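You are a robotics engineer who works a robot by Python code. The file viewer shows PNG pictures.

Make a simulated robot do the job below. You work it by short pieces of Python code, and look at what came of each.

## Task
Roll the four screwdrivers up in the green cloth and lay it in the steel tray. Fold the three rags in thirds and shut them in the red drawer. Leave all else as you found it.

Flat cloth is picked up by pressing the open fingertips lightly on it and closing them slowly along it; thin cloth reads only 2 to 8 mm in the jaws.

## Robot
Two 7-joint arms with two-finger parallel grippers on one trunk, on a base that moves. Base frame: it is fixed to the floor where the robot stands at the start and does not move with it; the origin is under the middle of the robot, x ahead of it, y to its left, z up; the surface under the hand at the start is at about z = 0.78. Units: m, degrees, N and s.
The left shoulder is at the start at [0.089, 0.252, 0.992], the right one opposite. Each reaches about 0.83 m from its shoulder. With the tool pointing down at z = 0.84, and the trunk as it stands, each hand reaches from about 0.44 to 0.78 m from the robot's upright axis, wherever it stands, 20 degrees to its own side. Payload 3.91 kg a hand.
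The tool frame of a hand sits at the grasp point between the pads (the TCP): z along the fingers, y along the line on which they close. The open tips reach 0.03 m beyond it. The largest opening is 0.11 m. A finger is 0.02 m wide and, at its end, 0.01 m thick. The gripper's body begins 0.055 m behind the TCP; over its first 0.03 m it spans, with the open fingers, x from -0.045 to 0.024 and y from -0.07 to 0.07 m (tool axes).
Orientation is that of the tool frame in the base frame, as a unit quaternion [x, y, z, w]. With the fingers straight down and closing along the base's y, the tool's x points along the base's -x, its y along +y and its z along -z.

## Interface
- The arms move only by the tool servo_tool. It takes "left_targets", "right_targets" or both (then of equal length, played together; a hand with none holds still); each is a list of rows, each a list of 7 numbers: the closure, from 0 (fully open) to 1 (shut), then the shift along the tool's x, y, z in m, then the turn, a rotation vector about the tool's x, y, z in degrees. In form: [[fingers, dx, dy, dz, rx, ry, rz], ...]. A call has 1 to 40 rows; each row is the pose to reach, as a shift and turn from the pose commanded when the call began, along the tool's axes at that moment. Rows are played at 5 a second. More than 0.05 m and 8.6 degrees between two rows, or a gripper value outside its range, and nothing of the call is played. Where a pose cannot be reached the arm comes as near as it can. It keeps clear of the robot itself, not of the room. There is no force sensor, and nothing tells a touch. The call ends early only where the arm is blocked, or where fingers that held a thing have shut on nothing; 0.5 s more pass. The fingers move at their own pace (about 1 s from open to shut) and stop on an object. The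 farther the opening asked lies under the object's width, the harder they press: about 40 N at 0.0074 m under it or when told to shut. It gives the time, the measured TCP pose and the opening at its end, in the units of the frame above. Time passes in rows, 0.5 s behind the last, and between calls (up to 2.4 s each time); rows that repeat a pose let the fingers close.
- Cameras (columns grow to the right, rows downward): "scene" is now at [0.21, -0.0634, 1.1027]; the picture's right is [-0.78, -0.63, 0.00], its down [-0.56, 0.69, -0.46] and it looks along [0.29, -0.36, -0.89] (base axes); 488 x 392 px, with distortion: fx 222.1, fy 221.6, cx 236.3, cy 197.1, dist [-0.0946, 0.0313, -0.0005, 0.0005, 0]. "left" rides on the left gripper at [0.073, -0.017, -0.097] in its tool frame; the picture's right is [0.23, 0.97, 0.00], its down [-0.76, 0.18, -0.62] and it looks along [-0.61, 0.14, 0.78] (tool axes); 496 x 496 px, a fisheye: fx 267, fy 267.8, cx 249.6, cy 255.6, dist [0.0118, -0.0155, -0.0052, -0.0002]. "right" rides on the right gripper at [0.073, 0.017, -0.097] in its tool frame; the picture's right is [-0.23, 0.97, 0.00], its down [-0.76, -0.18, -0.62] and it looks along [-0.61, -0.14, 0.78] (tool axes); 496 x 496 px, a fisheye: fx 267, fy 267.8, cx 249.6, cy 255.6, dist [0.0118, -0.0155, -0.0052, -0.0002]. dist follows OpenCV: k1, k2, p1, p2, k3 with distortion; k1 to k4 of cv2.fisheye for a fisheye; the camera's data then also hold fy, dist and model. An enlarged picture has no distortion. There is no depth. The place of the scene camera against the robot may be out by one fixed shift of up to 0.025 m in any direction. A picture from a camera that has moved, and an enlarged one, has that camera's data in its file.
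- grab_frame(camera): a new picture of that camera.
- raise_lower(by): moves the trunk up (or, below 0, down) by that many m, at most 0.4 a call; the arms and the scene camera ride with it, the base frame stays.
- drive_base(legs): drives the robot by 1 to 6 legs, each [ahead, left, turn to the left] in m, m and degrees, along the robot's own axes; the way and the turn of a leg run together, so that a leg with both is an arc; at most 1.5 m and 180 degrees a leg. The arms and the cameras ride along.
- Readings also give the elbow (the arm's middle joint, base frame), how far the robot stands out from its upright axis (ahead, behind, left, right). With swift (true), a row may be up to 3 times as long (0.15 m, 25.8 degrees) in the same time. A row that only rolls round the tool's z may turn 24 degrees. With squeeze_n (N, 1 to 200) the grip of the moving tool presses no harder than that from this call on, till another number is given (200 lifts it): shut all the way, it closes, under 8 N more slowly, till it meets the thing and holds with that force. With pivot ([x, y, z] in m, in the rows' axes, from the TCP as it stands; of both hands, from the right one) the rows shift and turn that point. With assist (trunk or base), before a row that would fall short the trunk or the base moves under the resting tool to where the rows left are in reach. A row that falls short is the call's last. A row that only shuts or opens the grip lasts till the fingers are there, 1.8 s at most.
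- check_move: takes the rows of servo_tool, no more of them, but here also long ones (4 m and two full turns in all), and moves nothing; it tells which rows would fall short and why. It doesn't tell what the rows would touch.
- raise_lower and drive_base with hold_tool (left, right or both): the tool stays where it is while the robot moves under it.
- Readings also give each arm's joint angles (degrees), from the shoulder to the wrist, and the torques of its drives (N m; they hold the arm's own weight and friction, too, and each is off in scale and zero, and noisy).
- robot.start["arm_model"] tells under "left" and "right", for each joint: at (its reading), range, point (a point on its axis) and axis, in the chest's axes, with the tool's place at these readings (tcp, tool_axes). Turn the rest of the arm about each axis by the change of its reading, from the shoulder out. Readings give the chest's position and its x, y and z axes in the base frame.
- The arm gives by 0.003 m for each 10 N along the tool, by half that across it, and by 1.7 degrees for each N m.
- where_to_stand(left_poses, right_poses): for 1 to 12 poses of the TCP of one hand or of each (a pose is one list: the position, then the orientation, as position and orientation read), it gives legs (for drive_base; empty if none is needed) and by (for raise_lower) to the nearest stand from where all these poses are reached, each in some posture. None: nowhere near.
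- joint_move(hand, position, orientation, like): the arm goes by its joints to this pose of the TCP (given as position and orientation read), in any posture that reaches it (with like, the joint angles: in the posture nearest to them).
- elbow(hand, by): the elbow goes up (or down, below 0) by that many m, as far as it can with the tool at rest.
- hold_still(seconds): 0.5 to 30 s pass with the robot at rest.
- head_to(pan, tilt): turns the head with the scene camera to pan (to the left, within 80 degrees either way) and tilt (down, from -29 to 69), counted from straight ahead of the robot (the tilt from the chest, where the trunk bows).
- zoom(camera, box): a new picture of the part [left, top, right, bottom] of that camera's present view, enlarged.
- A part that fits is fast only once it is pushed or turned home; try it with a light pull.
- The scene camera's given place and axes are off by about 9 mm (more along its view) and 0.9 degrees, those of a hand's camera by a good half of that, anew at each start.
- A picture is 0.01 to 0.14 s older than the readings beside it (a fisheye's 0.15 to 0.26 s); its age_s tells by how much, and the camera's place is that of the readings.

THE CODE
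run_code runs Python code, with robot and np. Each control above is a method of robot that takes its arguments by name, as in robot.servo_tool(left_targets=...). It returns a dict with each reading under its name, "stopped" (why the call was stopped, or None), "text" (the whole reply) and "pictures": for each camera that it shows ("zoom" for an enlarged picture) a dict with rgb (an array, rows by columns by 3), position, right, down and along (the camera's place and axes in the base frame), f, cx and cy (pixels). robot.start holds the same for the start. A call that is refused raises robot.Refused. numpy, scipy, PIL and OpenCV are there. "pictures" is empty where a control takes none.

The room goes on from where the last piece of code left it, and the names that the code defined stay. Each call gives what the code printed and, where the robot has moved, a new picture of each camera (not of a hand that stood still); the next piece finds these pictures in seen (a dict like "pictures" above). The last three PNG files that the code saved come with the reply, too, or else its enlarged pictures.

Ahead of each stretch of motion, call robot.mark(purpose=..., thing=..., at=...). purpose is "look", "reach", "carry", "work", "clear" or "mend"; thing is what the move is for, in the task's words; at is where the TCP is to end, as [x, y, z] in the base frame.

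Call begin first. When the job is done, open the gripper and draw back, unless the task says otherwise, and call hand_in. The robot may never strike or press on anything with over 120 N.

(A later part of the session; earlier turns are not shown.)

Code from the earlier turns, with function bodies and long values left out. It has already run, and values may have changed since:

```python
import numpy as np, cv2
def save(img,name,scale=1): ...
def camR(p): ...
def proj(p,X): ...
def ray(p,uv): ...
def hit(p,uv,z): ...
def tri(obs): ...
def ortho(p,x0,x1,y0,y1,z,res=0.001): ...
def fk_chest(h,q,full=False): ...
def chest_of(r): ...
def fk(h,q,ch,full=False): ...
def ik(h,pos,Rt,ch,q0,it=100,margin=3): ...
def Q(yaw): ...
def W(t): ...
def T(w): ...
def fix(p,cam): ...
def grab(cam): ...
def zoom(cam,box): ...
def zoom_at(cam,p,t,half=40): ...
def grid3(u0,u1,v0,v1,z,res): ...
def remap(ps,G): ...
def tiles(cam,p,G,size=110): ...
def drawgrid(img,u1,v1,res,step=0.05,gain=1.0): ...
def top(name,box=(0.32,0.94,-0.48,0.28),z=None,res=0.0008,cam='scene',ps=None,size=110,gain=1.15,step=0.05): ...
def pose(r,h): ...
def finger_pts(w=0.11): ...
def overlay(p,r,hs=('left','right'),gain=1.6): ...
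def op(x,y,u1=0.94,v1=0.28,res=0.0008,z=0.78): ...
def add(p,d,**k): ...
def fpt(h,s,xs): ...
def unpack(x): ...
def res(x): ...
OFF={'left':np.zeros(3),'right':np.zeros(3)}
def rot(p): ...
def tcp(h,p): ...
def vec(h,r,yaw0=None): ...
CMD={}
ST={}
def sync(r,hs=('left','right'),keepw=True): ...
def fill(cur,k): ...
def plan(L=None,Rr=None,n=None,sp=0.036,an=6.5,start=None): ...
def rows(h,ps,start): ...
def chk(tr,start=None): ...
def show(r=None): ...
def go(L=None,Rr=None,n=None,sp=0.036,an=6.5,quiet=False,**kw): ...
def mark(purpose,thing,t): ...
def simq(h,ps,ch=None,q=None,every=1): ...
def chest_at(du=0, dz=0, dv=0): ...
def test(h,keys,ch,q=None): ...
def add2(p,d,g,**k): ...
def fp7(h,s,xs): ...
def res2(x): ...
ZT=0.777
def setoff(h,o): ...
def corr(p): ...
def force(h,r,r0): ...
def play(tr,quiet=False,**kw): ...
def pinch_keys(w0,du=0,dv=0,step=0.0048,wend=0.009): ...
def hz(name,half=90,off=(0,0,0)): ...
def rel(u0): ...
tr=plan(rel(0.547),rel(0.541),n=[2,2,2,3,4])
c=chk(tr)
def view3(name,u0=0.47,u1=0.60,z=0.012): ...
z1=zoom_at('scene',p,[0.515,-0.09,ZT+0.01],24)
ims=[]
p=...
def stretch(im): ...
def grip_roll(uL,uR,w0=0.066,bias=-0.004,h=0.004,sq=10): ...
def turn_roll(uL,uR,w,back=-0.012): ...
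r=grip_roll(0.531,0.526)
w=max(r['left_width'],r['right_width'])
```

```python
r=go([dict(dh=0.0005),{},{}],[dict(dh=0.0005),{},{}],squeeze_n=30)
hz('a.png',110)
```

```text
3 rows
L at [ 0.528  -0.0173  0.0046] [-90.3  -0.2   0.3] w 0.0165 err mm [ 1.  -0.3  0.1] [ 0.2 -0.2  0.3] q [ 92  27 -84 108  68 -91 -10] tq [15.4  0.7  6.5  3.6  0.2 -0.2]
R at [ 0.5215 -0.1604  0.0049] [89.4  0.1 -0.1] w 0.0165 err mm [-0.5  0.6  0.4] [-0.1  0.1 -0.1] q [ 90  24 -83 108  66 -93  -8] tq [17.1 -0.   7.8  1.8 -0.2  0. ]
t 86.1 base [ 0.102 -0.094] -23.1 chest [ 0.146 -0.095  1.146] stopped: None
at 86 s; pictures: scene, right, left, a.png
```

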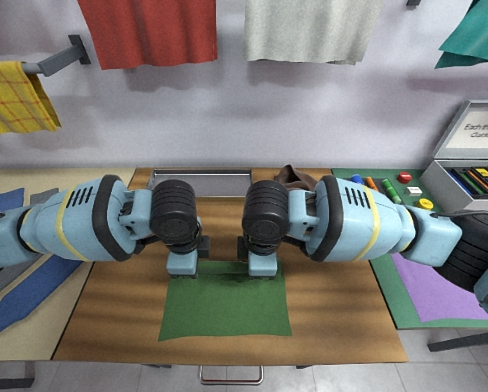

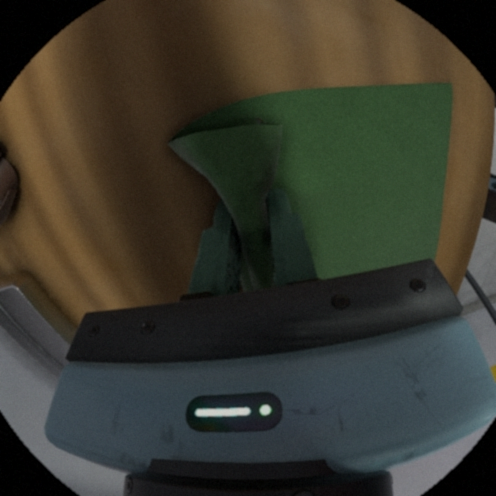

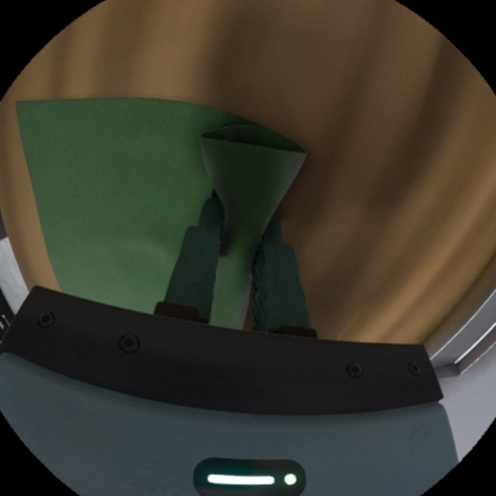

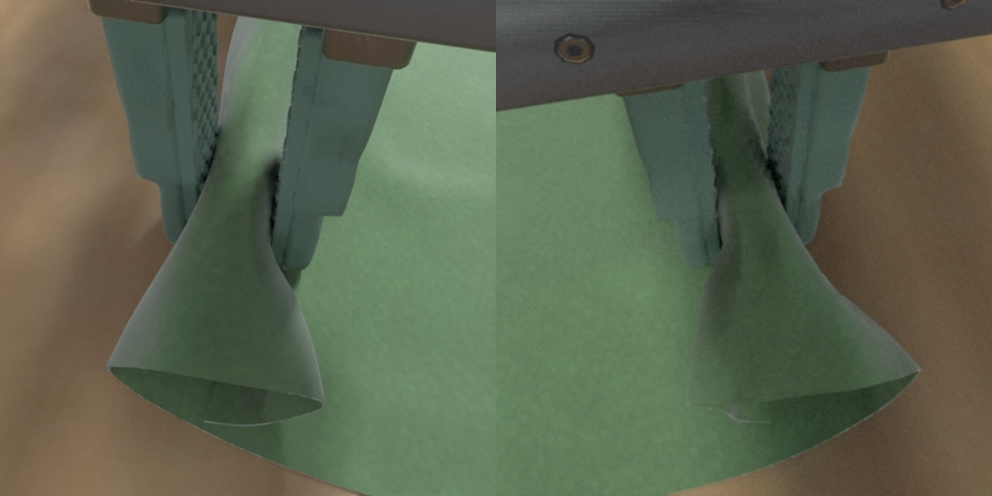

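```python
turn_roll(0.548,0.543,0.018)
view3('b.png')
img,_=top('c.png',box=(0.35,0.60,-0.28,0.10),z=ZT+0.003,res=0.0004,step=0.02,gain=1.4,size=80)
def ends(name,u=0.53):
    ims=[]
    for h,t in [('left',[u,0.025,ZT+0.008]),('right',[u,-0.205,ZT+0.008])]:
        p=grab(h); z=zoom_at(h,p,t,70); ims.append(stretch(z['rgb'][::-1,::-1]))
    save(np.hstack(ims),name)
ends('a.png')
```

```text
23 rows
L at [ 0.5361 -0.017   0.0397] [-90.7   0.4   0.2] w 0.0653 err mm [ 0.1  0.  -0.3] [-0.2  0.4  0.2] q [ 95  27 -81 108  71 -95 -12] tq [16.4  0.   6.9  2.9 -0.1 -0.1]
R at [ 0.5313 -0.1612  0.0401] [89.7 -0.  -0.3] w 0.0647 err mm [ 0.3 -0.2  0.1] [ 0.2 -0.  -0.3] q [ 93  24 -80 108  69 -96  -8] tq [17.7 -0.1  7.9  2.1 -0.   0. ]
t 91.2 base [ 0.102 -0.093] -23.1 chest [ 0.146 -0.095  1.146] stopped: None
at 91 s; pictures: scene, right, left, b.png, c.png, a.png
```

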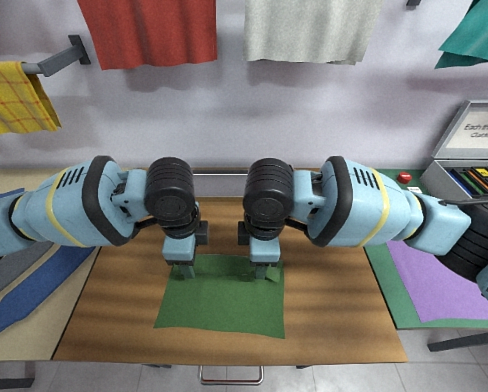

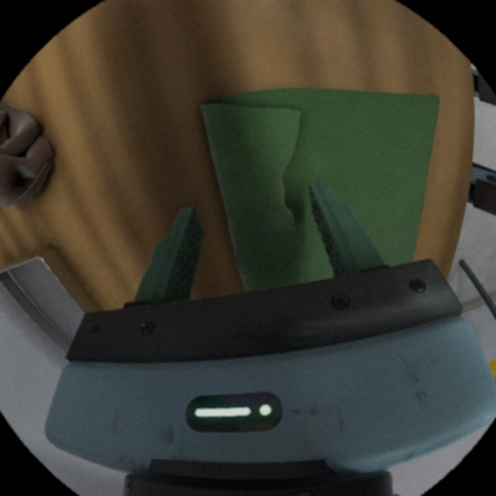

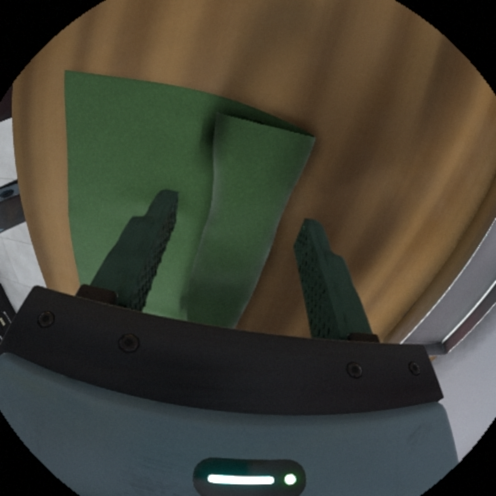

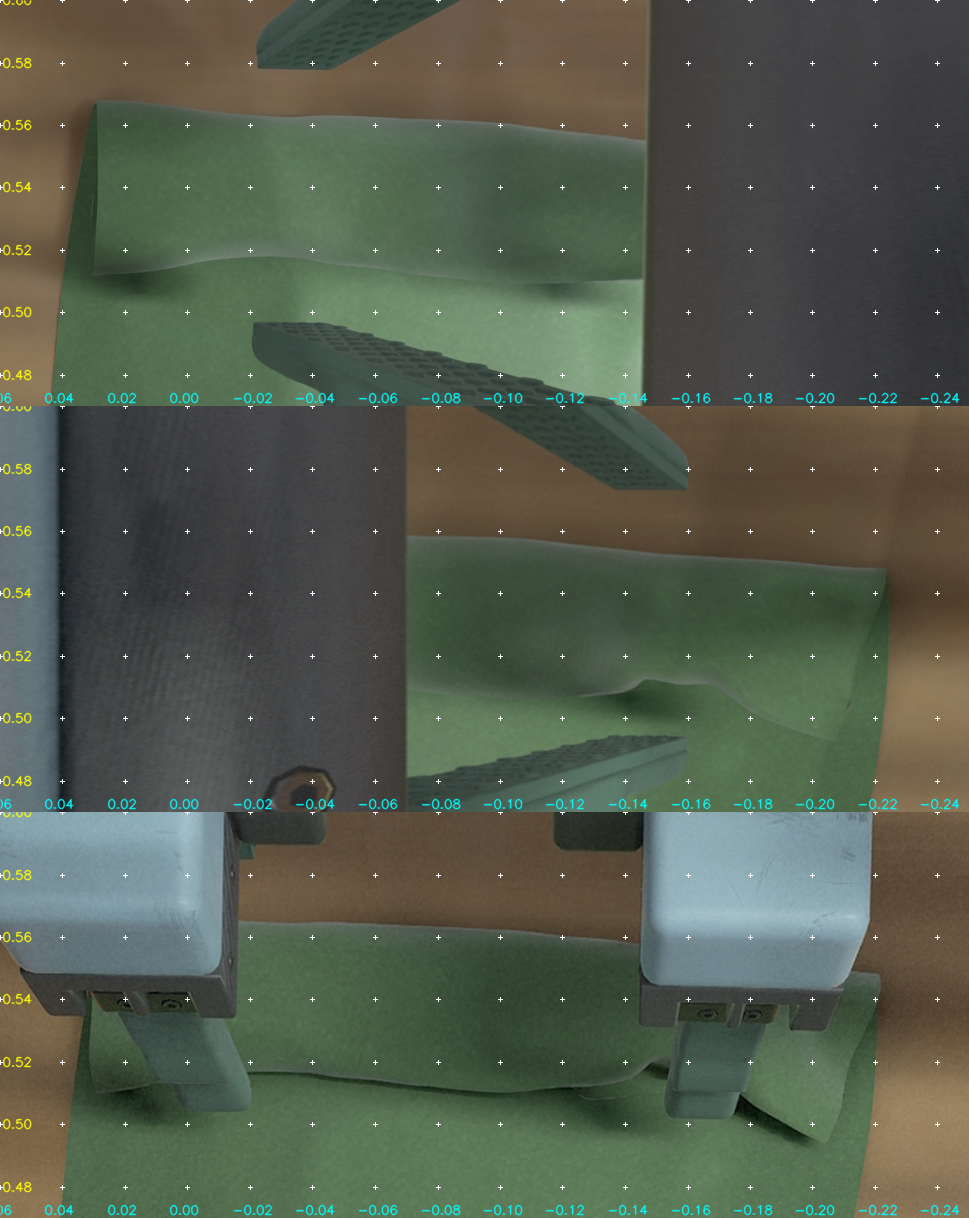

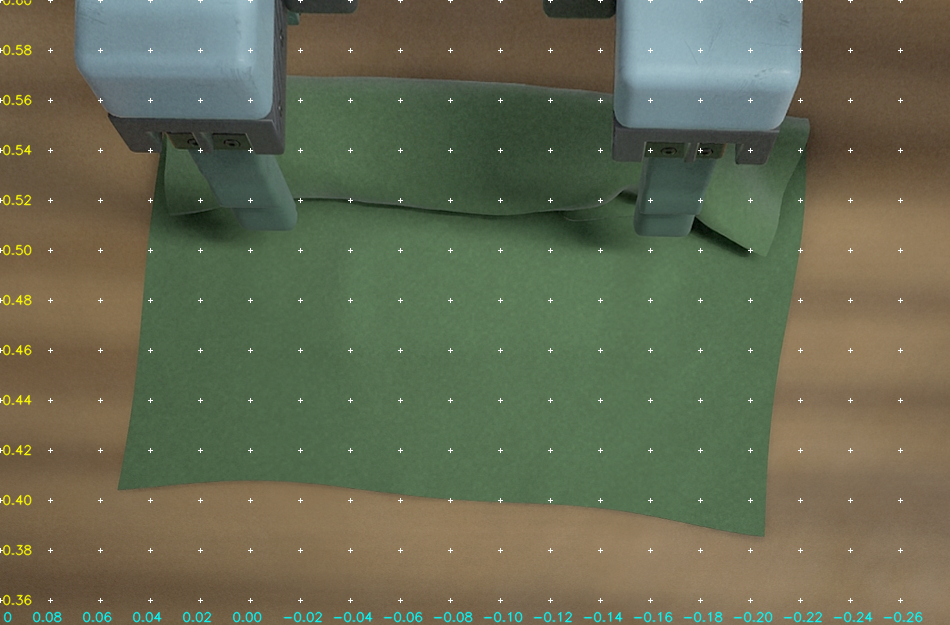

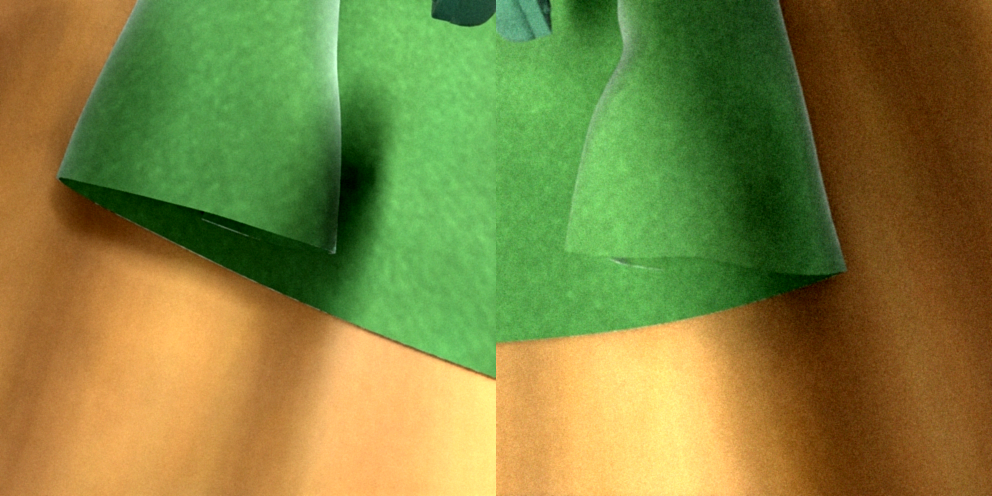

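```python
mark('reach','near edge of the green cloth',[0.422,-0.017,0.012])
tr=plan([dict(u=0.47,h=0.035,w=0.035),dict(u=0.422,h=0.012,w=0.021)],[dict(u=0.46,h=0.035,w=0.035),dict(u=0.407,v=-0.159,h=0.012,w=0.021)],n=[2,3])
c=chk(tr); print(c)
if 'every row' in c: play(tr)
def hv(name,z=0.001,half=0.07,res=0.0003,gain=1.4,du=0,dv=0):
    ims=[]
    for h in ('left','right'):
        u,v=round(CMD[h][0]+du,2),round(CMD[h][1]+dv,2)
        i,_=top(None,box=(u-half,u+half,v-half,v+half),z=ZT+z,res=res,cam=h,size=200); i=drawgrid(i,u+half,v+half,res,0.01 if half<0.06 else 0.02,gain)
        x,Rm=pose(ST['r'],h)
        for s in (1,-1):
            w=ST['r'][h+'_width']; q=T(np.array([[0.01,s*w/2,0.03],[0.01,s*(w/2+0.01),0.03],[-0.01,s*(w/2+0.01),0.03],[-0.01,s*w/2,0.03]])@Rm.T+x)-OFF[h]
            cv2.polylines(i,[np.round(np.stack([(v+half-q[:,1])/res,(u+half-q[:,0])/res],-1)).astype(np.int32)],True,(255,0,0),1)
        ims.append(i)
    save(np.hstack(ims),name)
hv('a.png')
```

```text
every row is in reach
5 rows
L at [ 0.4218 -0.0167  0.0116] [-90.6  -0.1   0.2] w 0.0231 err mm [-0.2  0.3 -0.4] [-0.1 -0.1  0.2] q [ 88  29 -87 128  63 -96   6] tq [13.7 -0.3  5.9  3.8 -0.   0. ]
R at [ 0.4066 -0.1585  0.0124] [89.5 -0.1 -0.2] w 0.0224 err mm [-0.4  0.5  0.4] [-0.  -0.1 -0.2] q [ 86  24 -87 128  62 -99  11] tq [14.4 -0.7  6.8  2.6  0.  -0.2]
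t 92.6 base [ 0.102 -0.094] -23.1 chest [ 0.146 -0.095  1.147] stopped: None
at 93 s; pictures: scene, right, left, a.png
```

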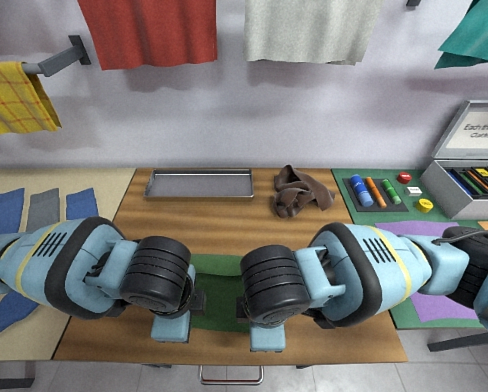

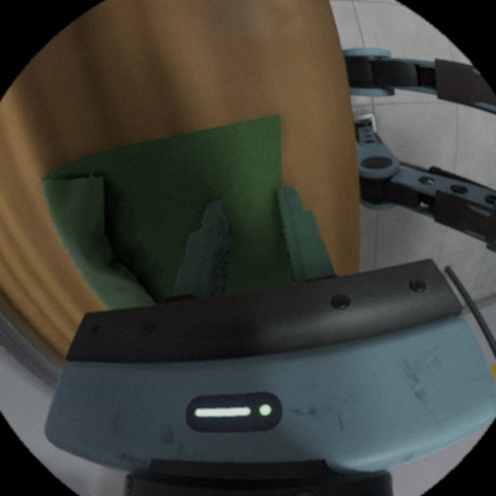

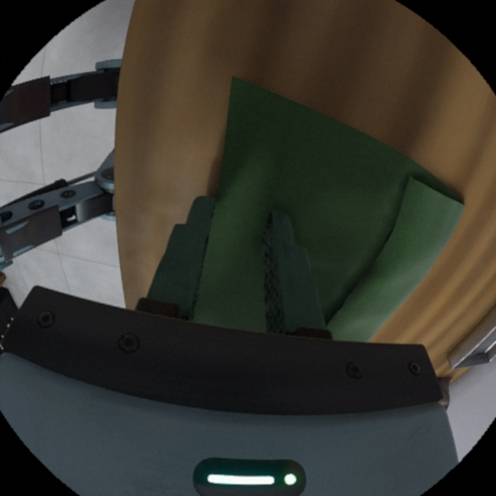

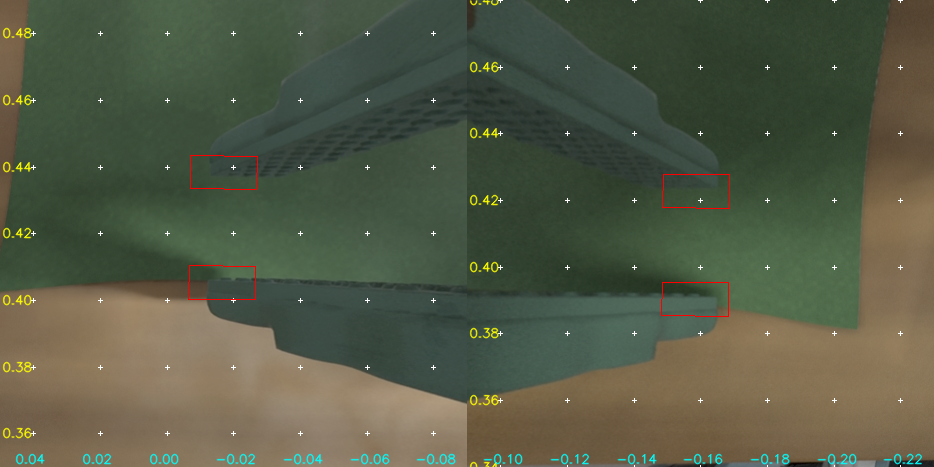

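```python
mark('work','near edge of the green cloth',[0.43,-0.017,0.0])
r0=ST['r']
r=go([dict(h=0.0)],[dict(h=0.0,du=-0.001)],n=[3],quiet=True)
for h in ('left','right'): print(h,force(h,r,r0).round(1),vec(h,r)[2])
r=go(pinch_keys(0.022,0.008),pinch_keys(0.022,0.008),squeeze_n=40)
hz('a.png')
```

```text
left [ 0.2 -0.9  2.3] 0.0009005395241395986
right [ 0.1 -1.6  8.8] 0.0029005998158565527
5 rows
L at [ 0.4293 -0.0177  0.001 ] [-90.6   0.2  -0.1] w 0.0000 err mm [-0.7 -0.7  1. ] [-0.1  0.2 -0.1] q [ 88  28 -88 125  63 -95   4] tq [13.3  0.9  5.1  3.2 -0.2 -0.1]
R at [ 0.4132 -0.1584  0.0029] [89.6 -0.1 -0.1] w 0.0013 err mm [-0.8  0.6  2.9] [ 0.1 -0.1 -0.1] q [ 86  24 -88 126  61 -98   9] tq [13.3  0.2  4.6  1.  -0.2 -0.5]
t 94.9 base [ 0.102 -0.094] -23.1 chest [ 0.145 -0.095  1.147] stopped: None
at 95 s; pictures: scene, right, left, a.png
```

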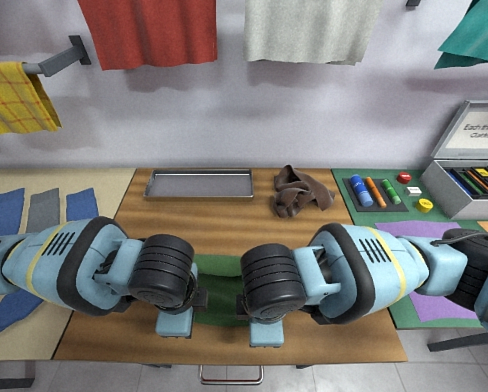

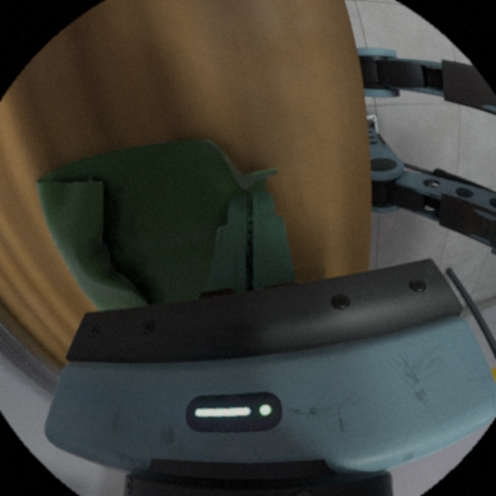

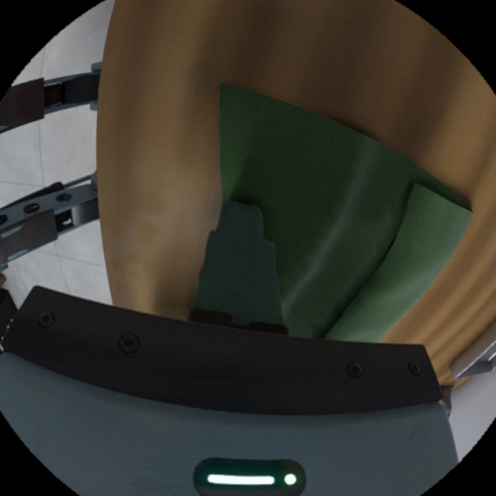

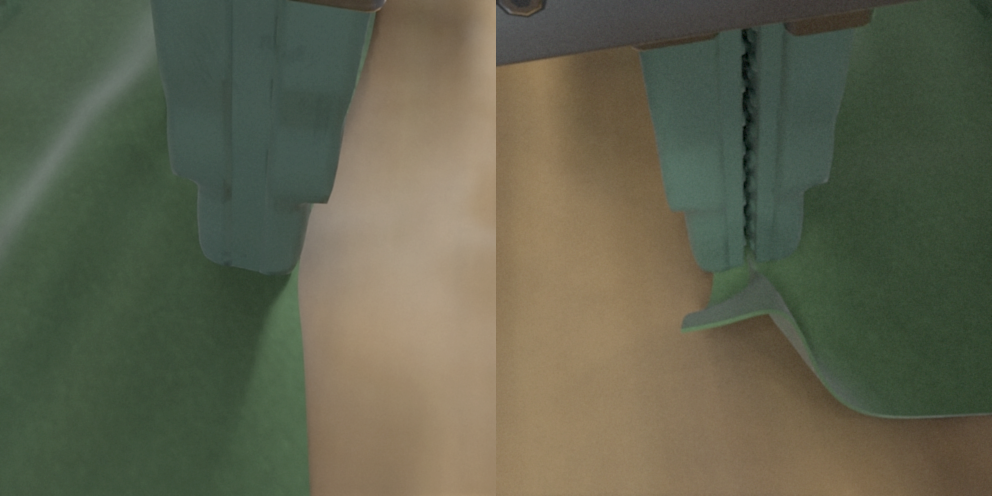

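```python
mark('mend','near edge of the green cloth',[0.436,-0.017,0.0])
r=go([dict(h=0.007),dict(u=0.436,w=0.028)],None,n=[2,3])
hv('a.png')
```

```text
5 rows
L at [ 0.4364 -0.0169  0.007 ] [-90.6   0.1  -0.1] w 0.0284 err mm [0.4 0.1 0. ] [-0.1  0.1 -0.1] q [ 88  29 -87 125  64 -96   4] tq [13.9  0.2  5.3  4.  -0.1 -0.1]
R at [ 0.4133 -0.1584  0.0029] [89.7  0.  -0.2] w 0.0013 err mm [-0.7  0.6  2.9] [ 0.2  0.  -0.2] q [ 86  24 -88 126  61 -98   9] tq [12.9  0.4  4.7  1.1 -0.2 -0.3]
t 96.7 base [ 0.102 -0.094] -23.1 chest [ 0.145 -0.095  1.147] stopped: None
at 97 s; pictures: scene, left, a.png
```

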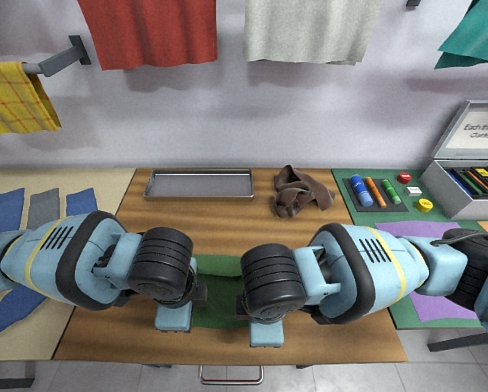

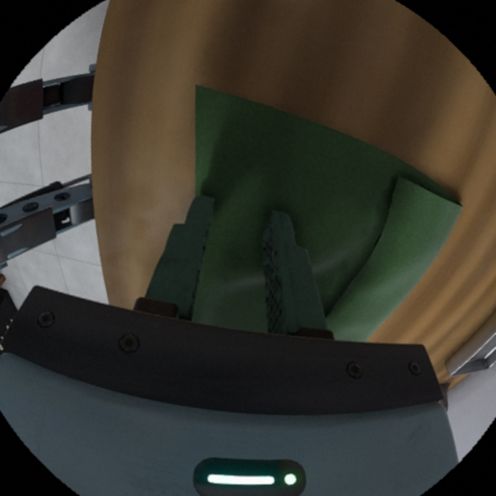

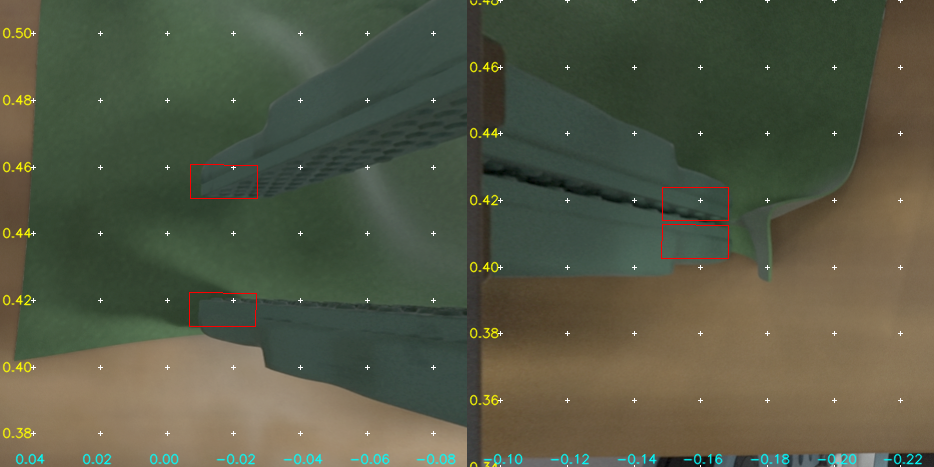

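```python
r0=ST['r']
r=go([dict(u=0.432,h=0.004),dict(h=-0.002)],None,n=[2,2],quiet=True)
print(force('left',r,r0).round(1),vec('left',r)[2])
r=go(pinch_keys(0.028,0.005),None,squeeze_n=40)
hz('a.png')
```

```text
[0.5 1.1 7.4] 0.0010000599476056582
6 rows
L at [ 0.4368 -0.0177  0.0009] [-90.4   0.    0.4] w 0.0020 err mm [-0.2 -0.7  2.9] [0.1 0.  0.4] q [ 88  29 -87 124  63 -94   3] tq [12.2  1.8  4.3  2.4 -0.6 -0.1]
R at [ 0.4133 -0.1584  0.0029] [89.6 -0.1 -0.1] w 0.0013 err mm [-0.7  0.6  2.9] [ 0.1 -0.1 -0.1] q [ 86  24 -88 126  61 -98   9] tq [12.8  0.4  4.6  1.3 -0.1 -0.4]
t 104.3 base [ 0.102 -0.094] -23.1 chest [ 0.145 -0.095  1.147] stopped: None
at 104 s; pictures: scene, left, a.png
```

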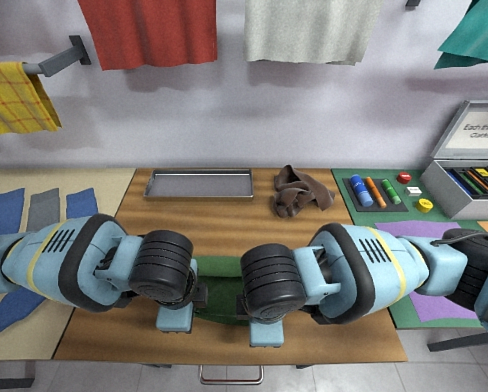

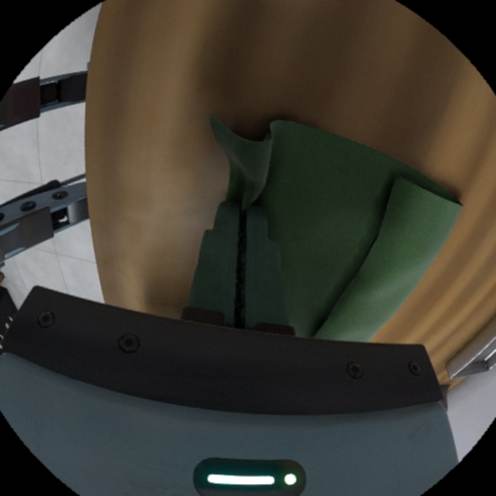

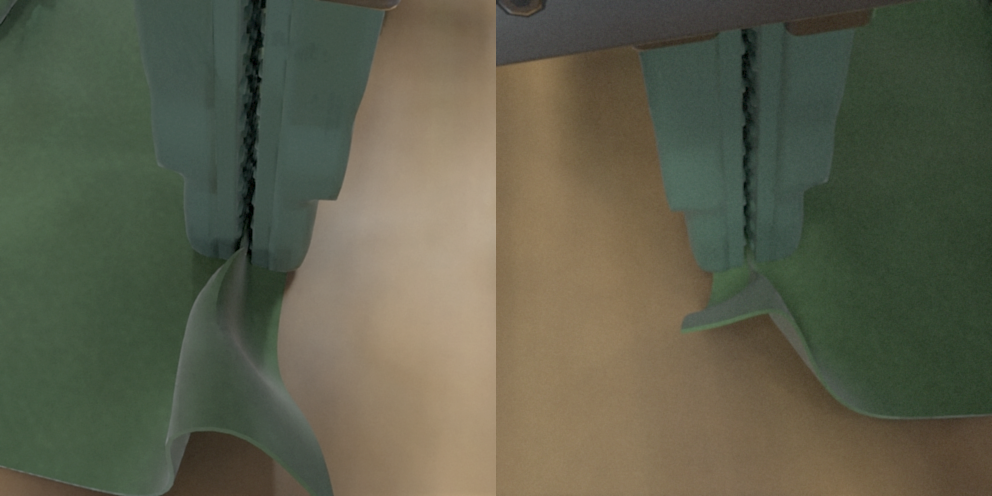

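```python
mark('work','green cloth: wind the tail over the bundle',[0.583,-0.017,0.016])
tr=plan([dict(u=0.45,h=0.035,lean=0),dict(u=0.49,h=0.068,lean=5),dict(u=0.54,h=0.068,lean=14),dict(u=0.572,h=0.045,lean=22),dict(u=0.582,h=0.016,lean=28)],
        [dict(u=0.428,h=0.04,lean=0),dict(u=0.475,h=0.08,lean=5),dict(u=0.536,h=0.082,lean=14),dict(u=0.576,h=0.052,lean=22),dict(u=0.590,h=0.014,lean=28)],n=[3,3,3,3,3])
c=chk(tr); print(c)
if 'every row' in c: play(tr)
hz('a.png',120,off=(-0.02,0,0))
view3('b.png',0.49,0.62)
```

```text
every row is in reach
15 rows
L at [ 0.5828 -0.0168  0.0154] [-90.4  28.    0.3] w 0.0020 err mm [ 0.8  0.2 -0.6] [ 0.1 -0.   0.3] q [  95   13  -78   66   90 -104  -37] tq [19.6  0.6  5.7  3.4  0.  -0.4]
R at [ 0.5907 -0.1581  0.0144] [89.5 28.  -0.2] w 0.0013 err mm [0.7 0.9 0.4] [ 0.   0.  -0.2] q [  95    9  -79   60   90 -104  -37] tq [22.1 -0.2  6.2  1.9  0.1 -0.6]
t 107.7 base [ 0.102 -0.094] -23.1 chest [ 0.146 -0.095  1.147] stopped: None
at 108 s; pictures: scene, right, left, a.png, b.png
```

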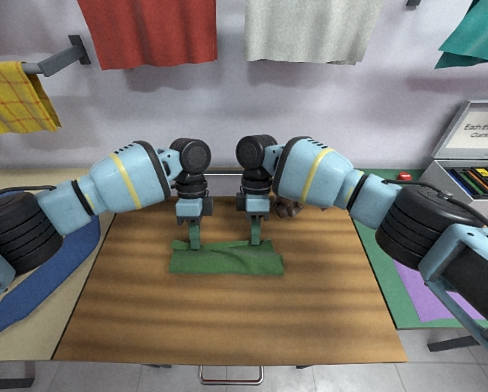

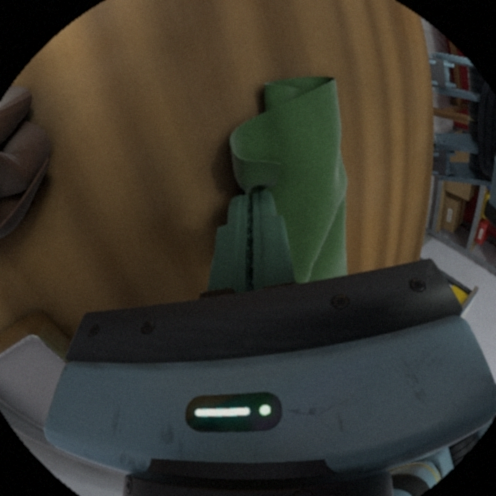

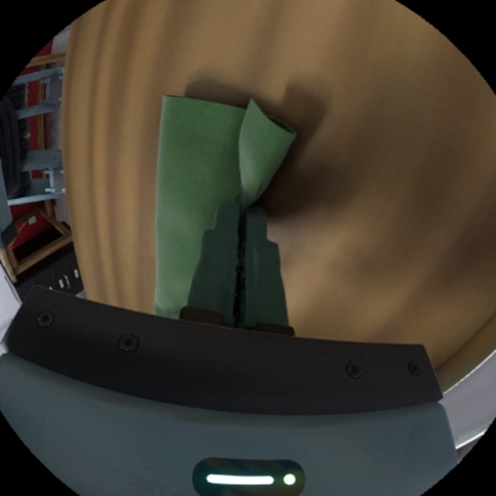

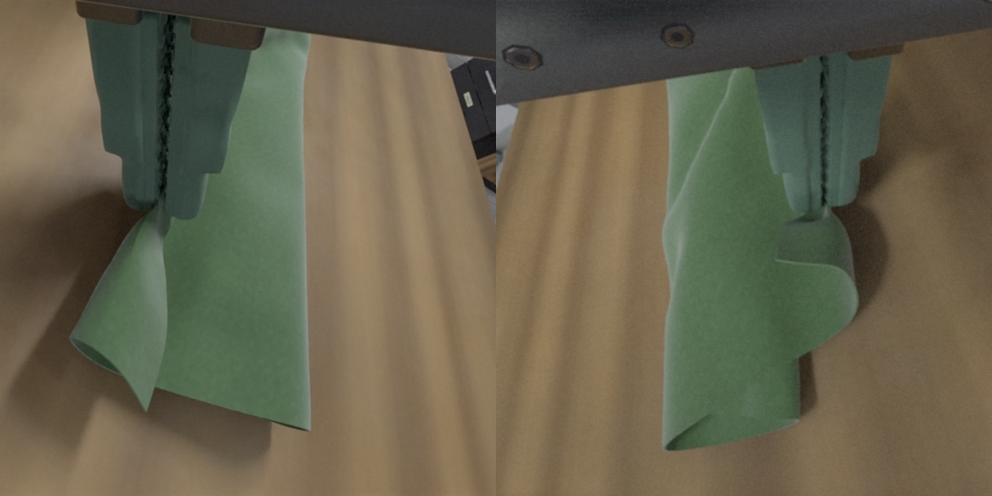

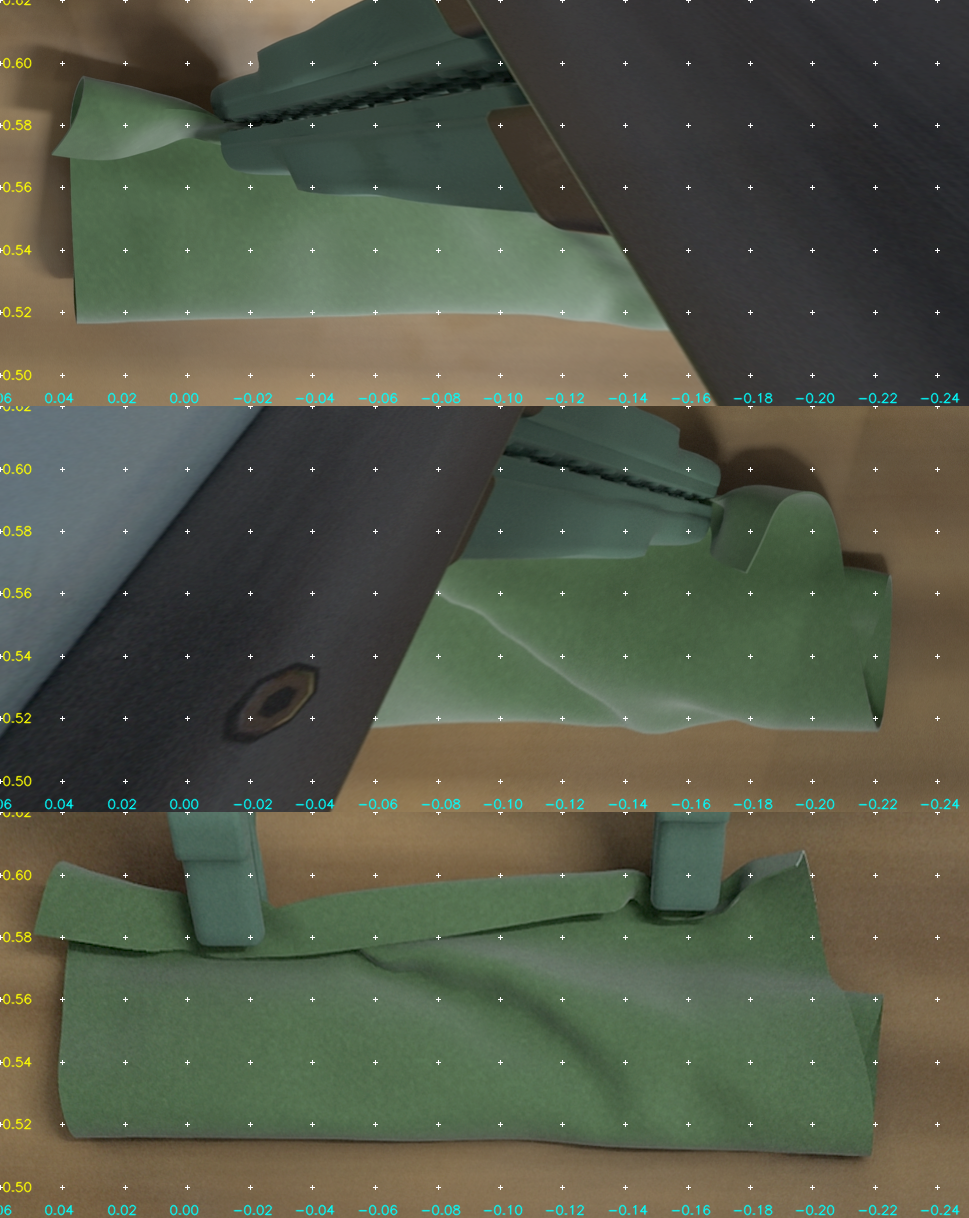

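```python
mark('work','green cloth: smooth the outer hem',[0.625,-0.017,0.03])
def ks(d): return [dict(u=0.575+d,h=0.016,w=0.016,lean=26),dict(u=0.568+d,h=0.0165,w=0.029,lean=24),dict(u=0.5833+d,h=0.0117,lean=18),dict(u=0.598+d,h=0.006,lean=6),dict(u=0.622+d,h=0.005,lean=0),dict(u=0.60+d,h=0.04,lean=0)]
tr=plan(ks(0),ks(0.006),n=[2,2,3,3,3,3])
c=chk(tr); print(c)
if 'every row' in c: play(tr)
hz('a.png',120,off=(-0.02,0,-0.03))
view3('b.png',0.50,0.63,0.008)
```

```text
every row is in reach
16 rows
L at [ 0.6002 -0.0168  0.04  ] [-90.3   0.1   0.1] w 0.0290 err mm [0.2 0.2 0. ] [0.2 0.1 0.1] q [ 98  23 -81  94  73 -92 -21] tq [18.1 -0.   7.4  2.7 -0.  -0.1]
R at [ 0.6059 -0.1592  0.0404] [89.5 -0.1 -0.1] w 0.0294 err mm [-0.1 -0.2  0.4] [-0.  -0.1 -0.1] q [ 98  19 -82  91  72 -92 -20] tq [20.9 -0.8  8.4  1.3  0.1 -0.2]
t 111.4 base [ 0.102 -0.094] -23.1 chest [ 0.145 -0.095  1.147] stopped: None
at 111 s; pictures: scene, right, left, a.png, b.png
```

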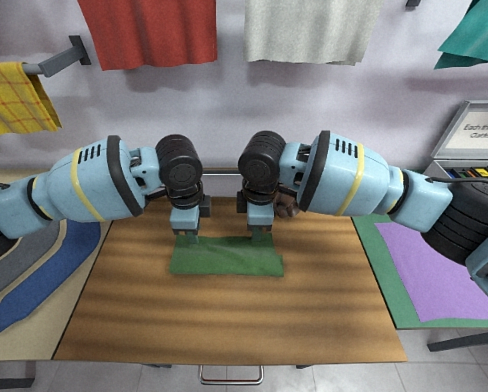

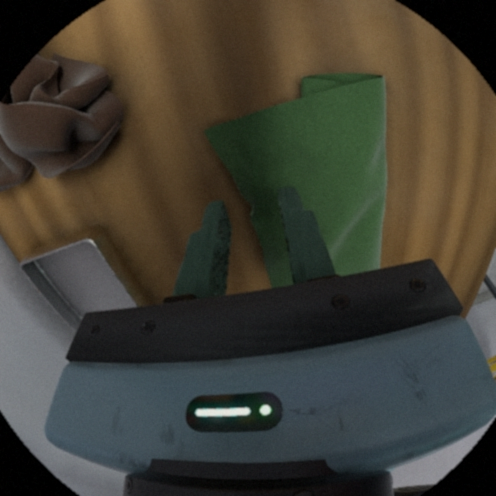

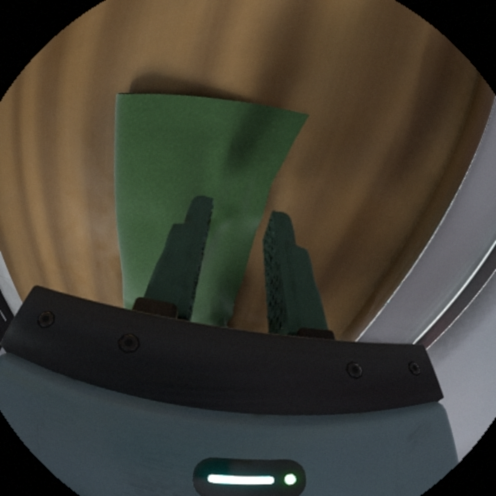

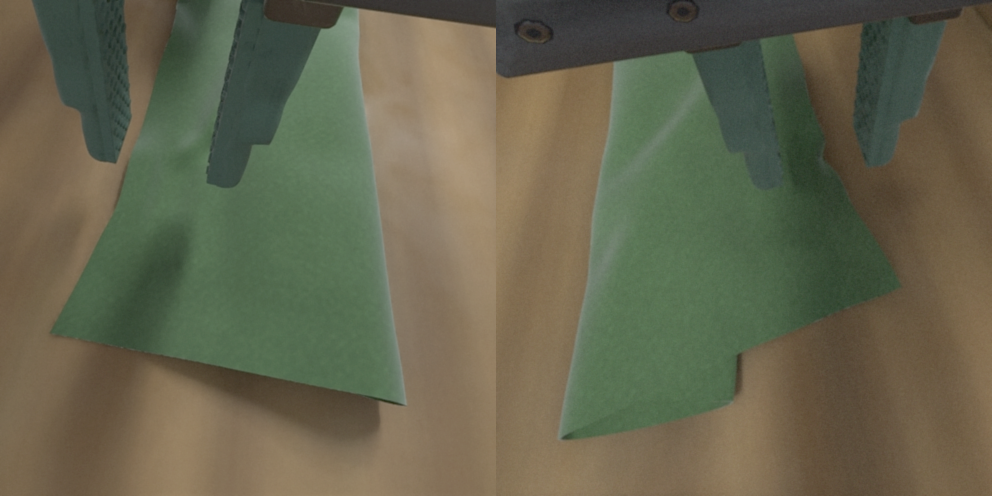

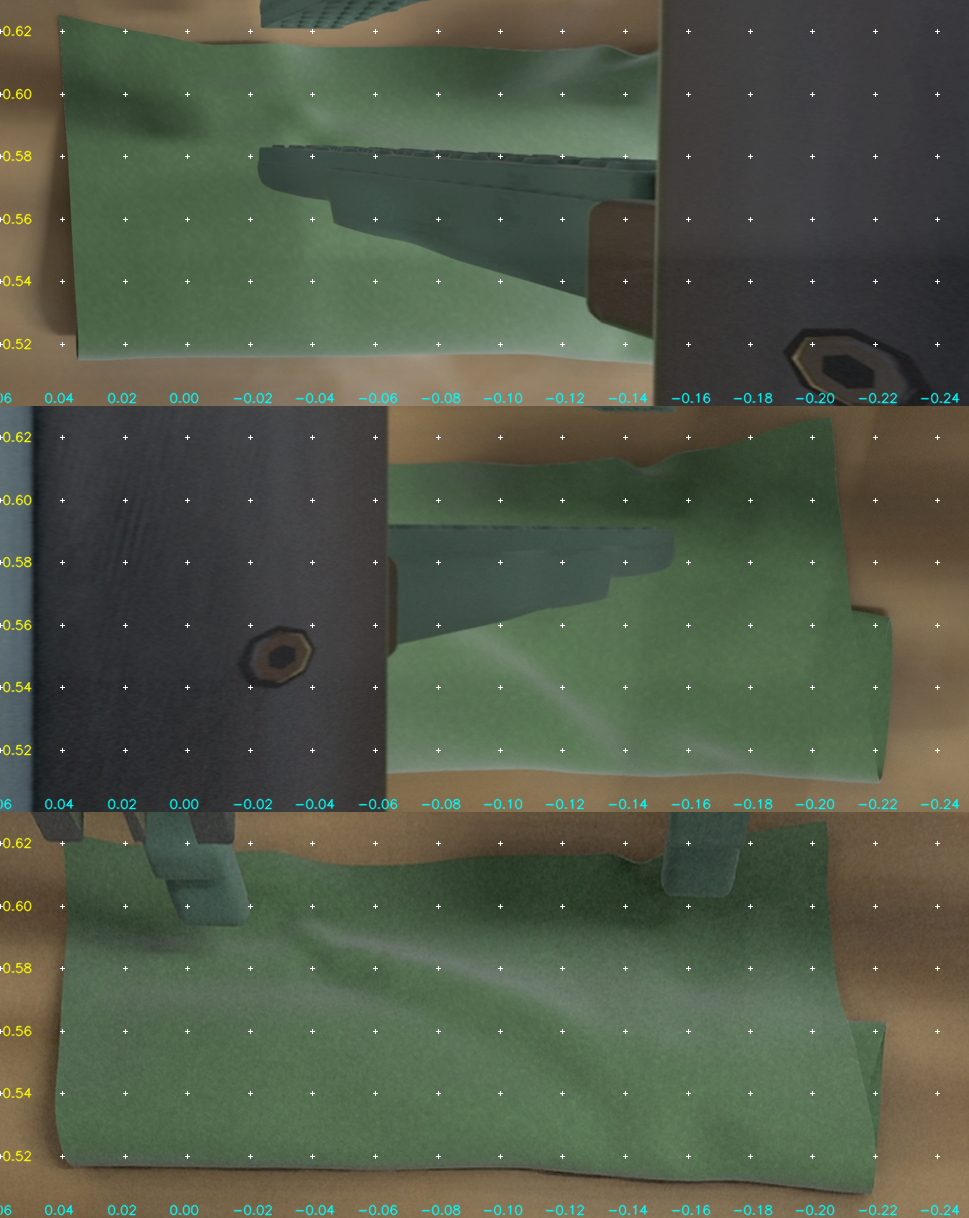

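```python
mark('reach','the green roll',[0.541,-0.020,0.004])
go([dict(u=0.548,v=-0.020,h=0.034,w=0.068),dict(u=0.541,h=0.02),dict(h=0.004)],[dict(u=0.546,v=-0.158,h=0.034,w=0.068),dict(u=0.538,h=0.02),dict(h=0.0045)],n=[4,2,3],quiet=True)
hz('a.png',110)
r=go([dict(w=0.055,du=-0.001),dict(w=0.042,du=-0.001),dict(w=0),{}],[dict(w=0.055,du=-0.001),dict(w=0.042,du=-0.001),dict(w=0),{}],n=[1,1,1,1],squeeze_n=9)
hz('b.png',110)
```

```text
4 rows
L at [ 0.5391 -0.02    0.005 ] [-90.4   0.1   0.1] w 0.0317 err mm [0.1 0.  1. ] [0.1 0.1 0.1] q [ 92  26 -84 105  68 -91 -12] tq [15.9  0.8  5.8  3.  -0.2 -0.1]
R at [ 0.5372 -0.1578  0.0058] [89.1 -0.3 -0.1] w 0.0201 err mm [1.2 0.2 1.3] [-0.4 -0.3 -0.1] q [ 93  23 -86 104  68 -91  -8] tq [16.5 -0.2  6.7  2.2  0.2 -0.1]
t 117.7 base [ 0.102 -0.094] -23.1 chest [ 0.146 -0.095  1.146] stopped: None
at 118 s; pictures: scene, right, left, a.png, b.png
```

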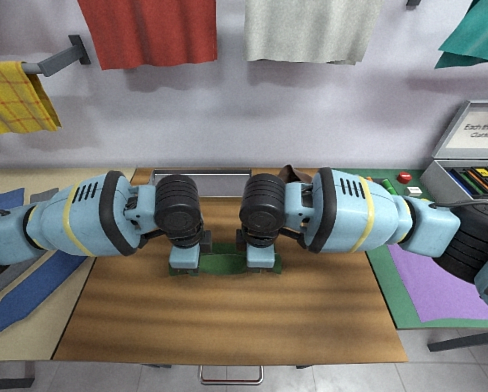

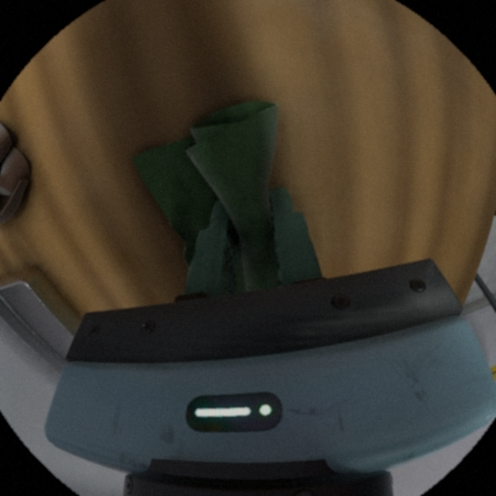

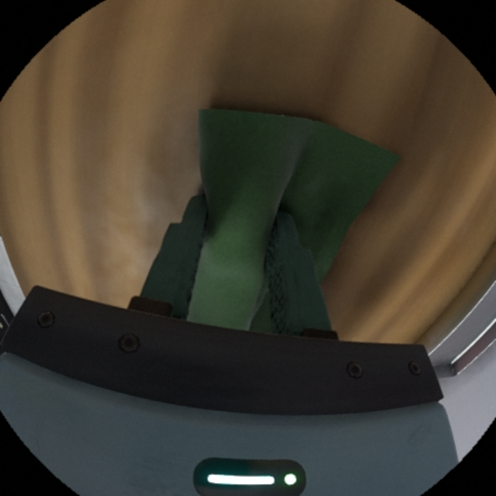

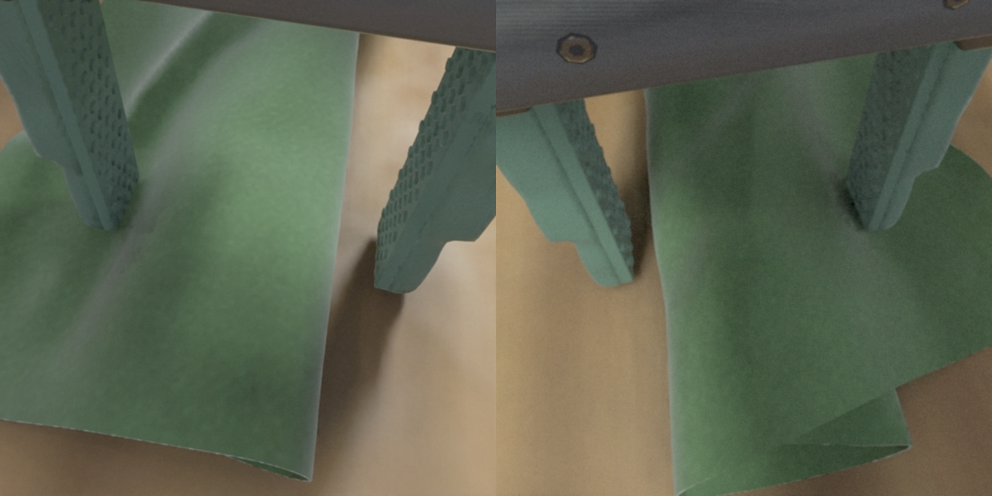

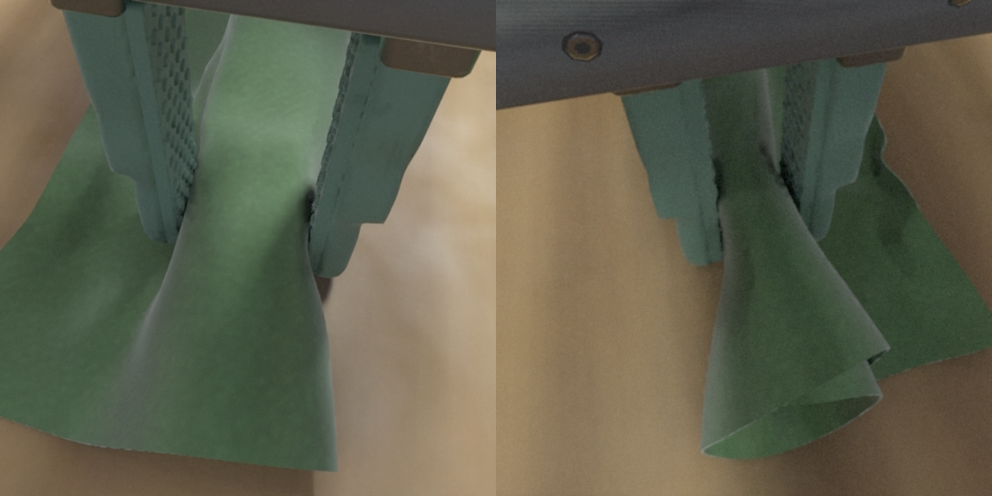

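```python
mark('carry','the green roll',[0.79,0.062,0.008])
r=go([dict(h=0.06,u=0.56)],[dict(h=0.06,u=0.56)],n=[5],quiet=True)
print(r['left_width'],r['right_width'])
assert min(r['left_width'],r['right_width'])>0.014
r=robot.drive_base(legs=[[0.08,0.082,0]]); sync(r); show(r); print(r['stands out'])
hz('a.png',130)
img,_=top('b.png',box=(0.56,0.92,-0.22,0.22),z=ZT+0.023,res=0.0005,step=0.02,gain=1.3)
```

```text
0.0314 0.0182
L at [0.6401 0.0591 0.06  ] [-90.5  -0.1   0.1] w 0.0314 err mm [0. 0. 0.] [0. 0. 0.] q [ 98  25 -80 104  74 -95 -14] tq [17.6  0.   7.2  2.8 -0.  -0. ]
R at [ 0.6398 -0.0784  0.0606] [89.6 -0.2  0.1] w 0.0182 err mm [0. 0. 0.] [0. 0. 0.] q [ 99  22 -82 102  74 -94 -11] tq [19.6 -0.3  8.6  1.5 -0.  -0. ]
t 123.9 base [ 0.181 -0.012] -23.5 chest [ 0.225 -0.015  1.148] stopped: None
[0.52, 0.29, 0.43, 0.42]
at 124 s; pictures: scene, right, left, a.png, b.png
```

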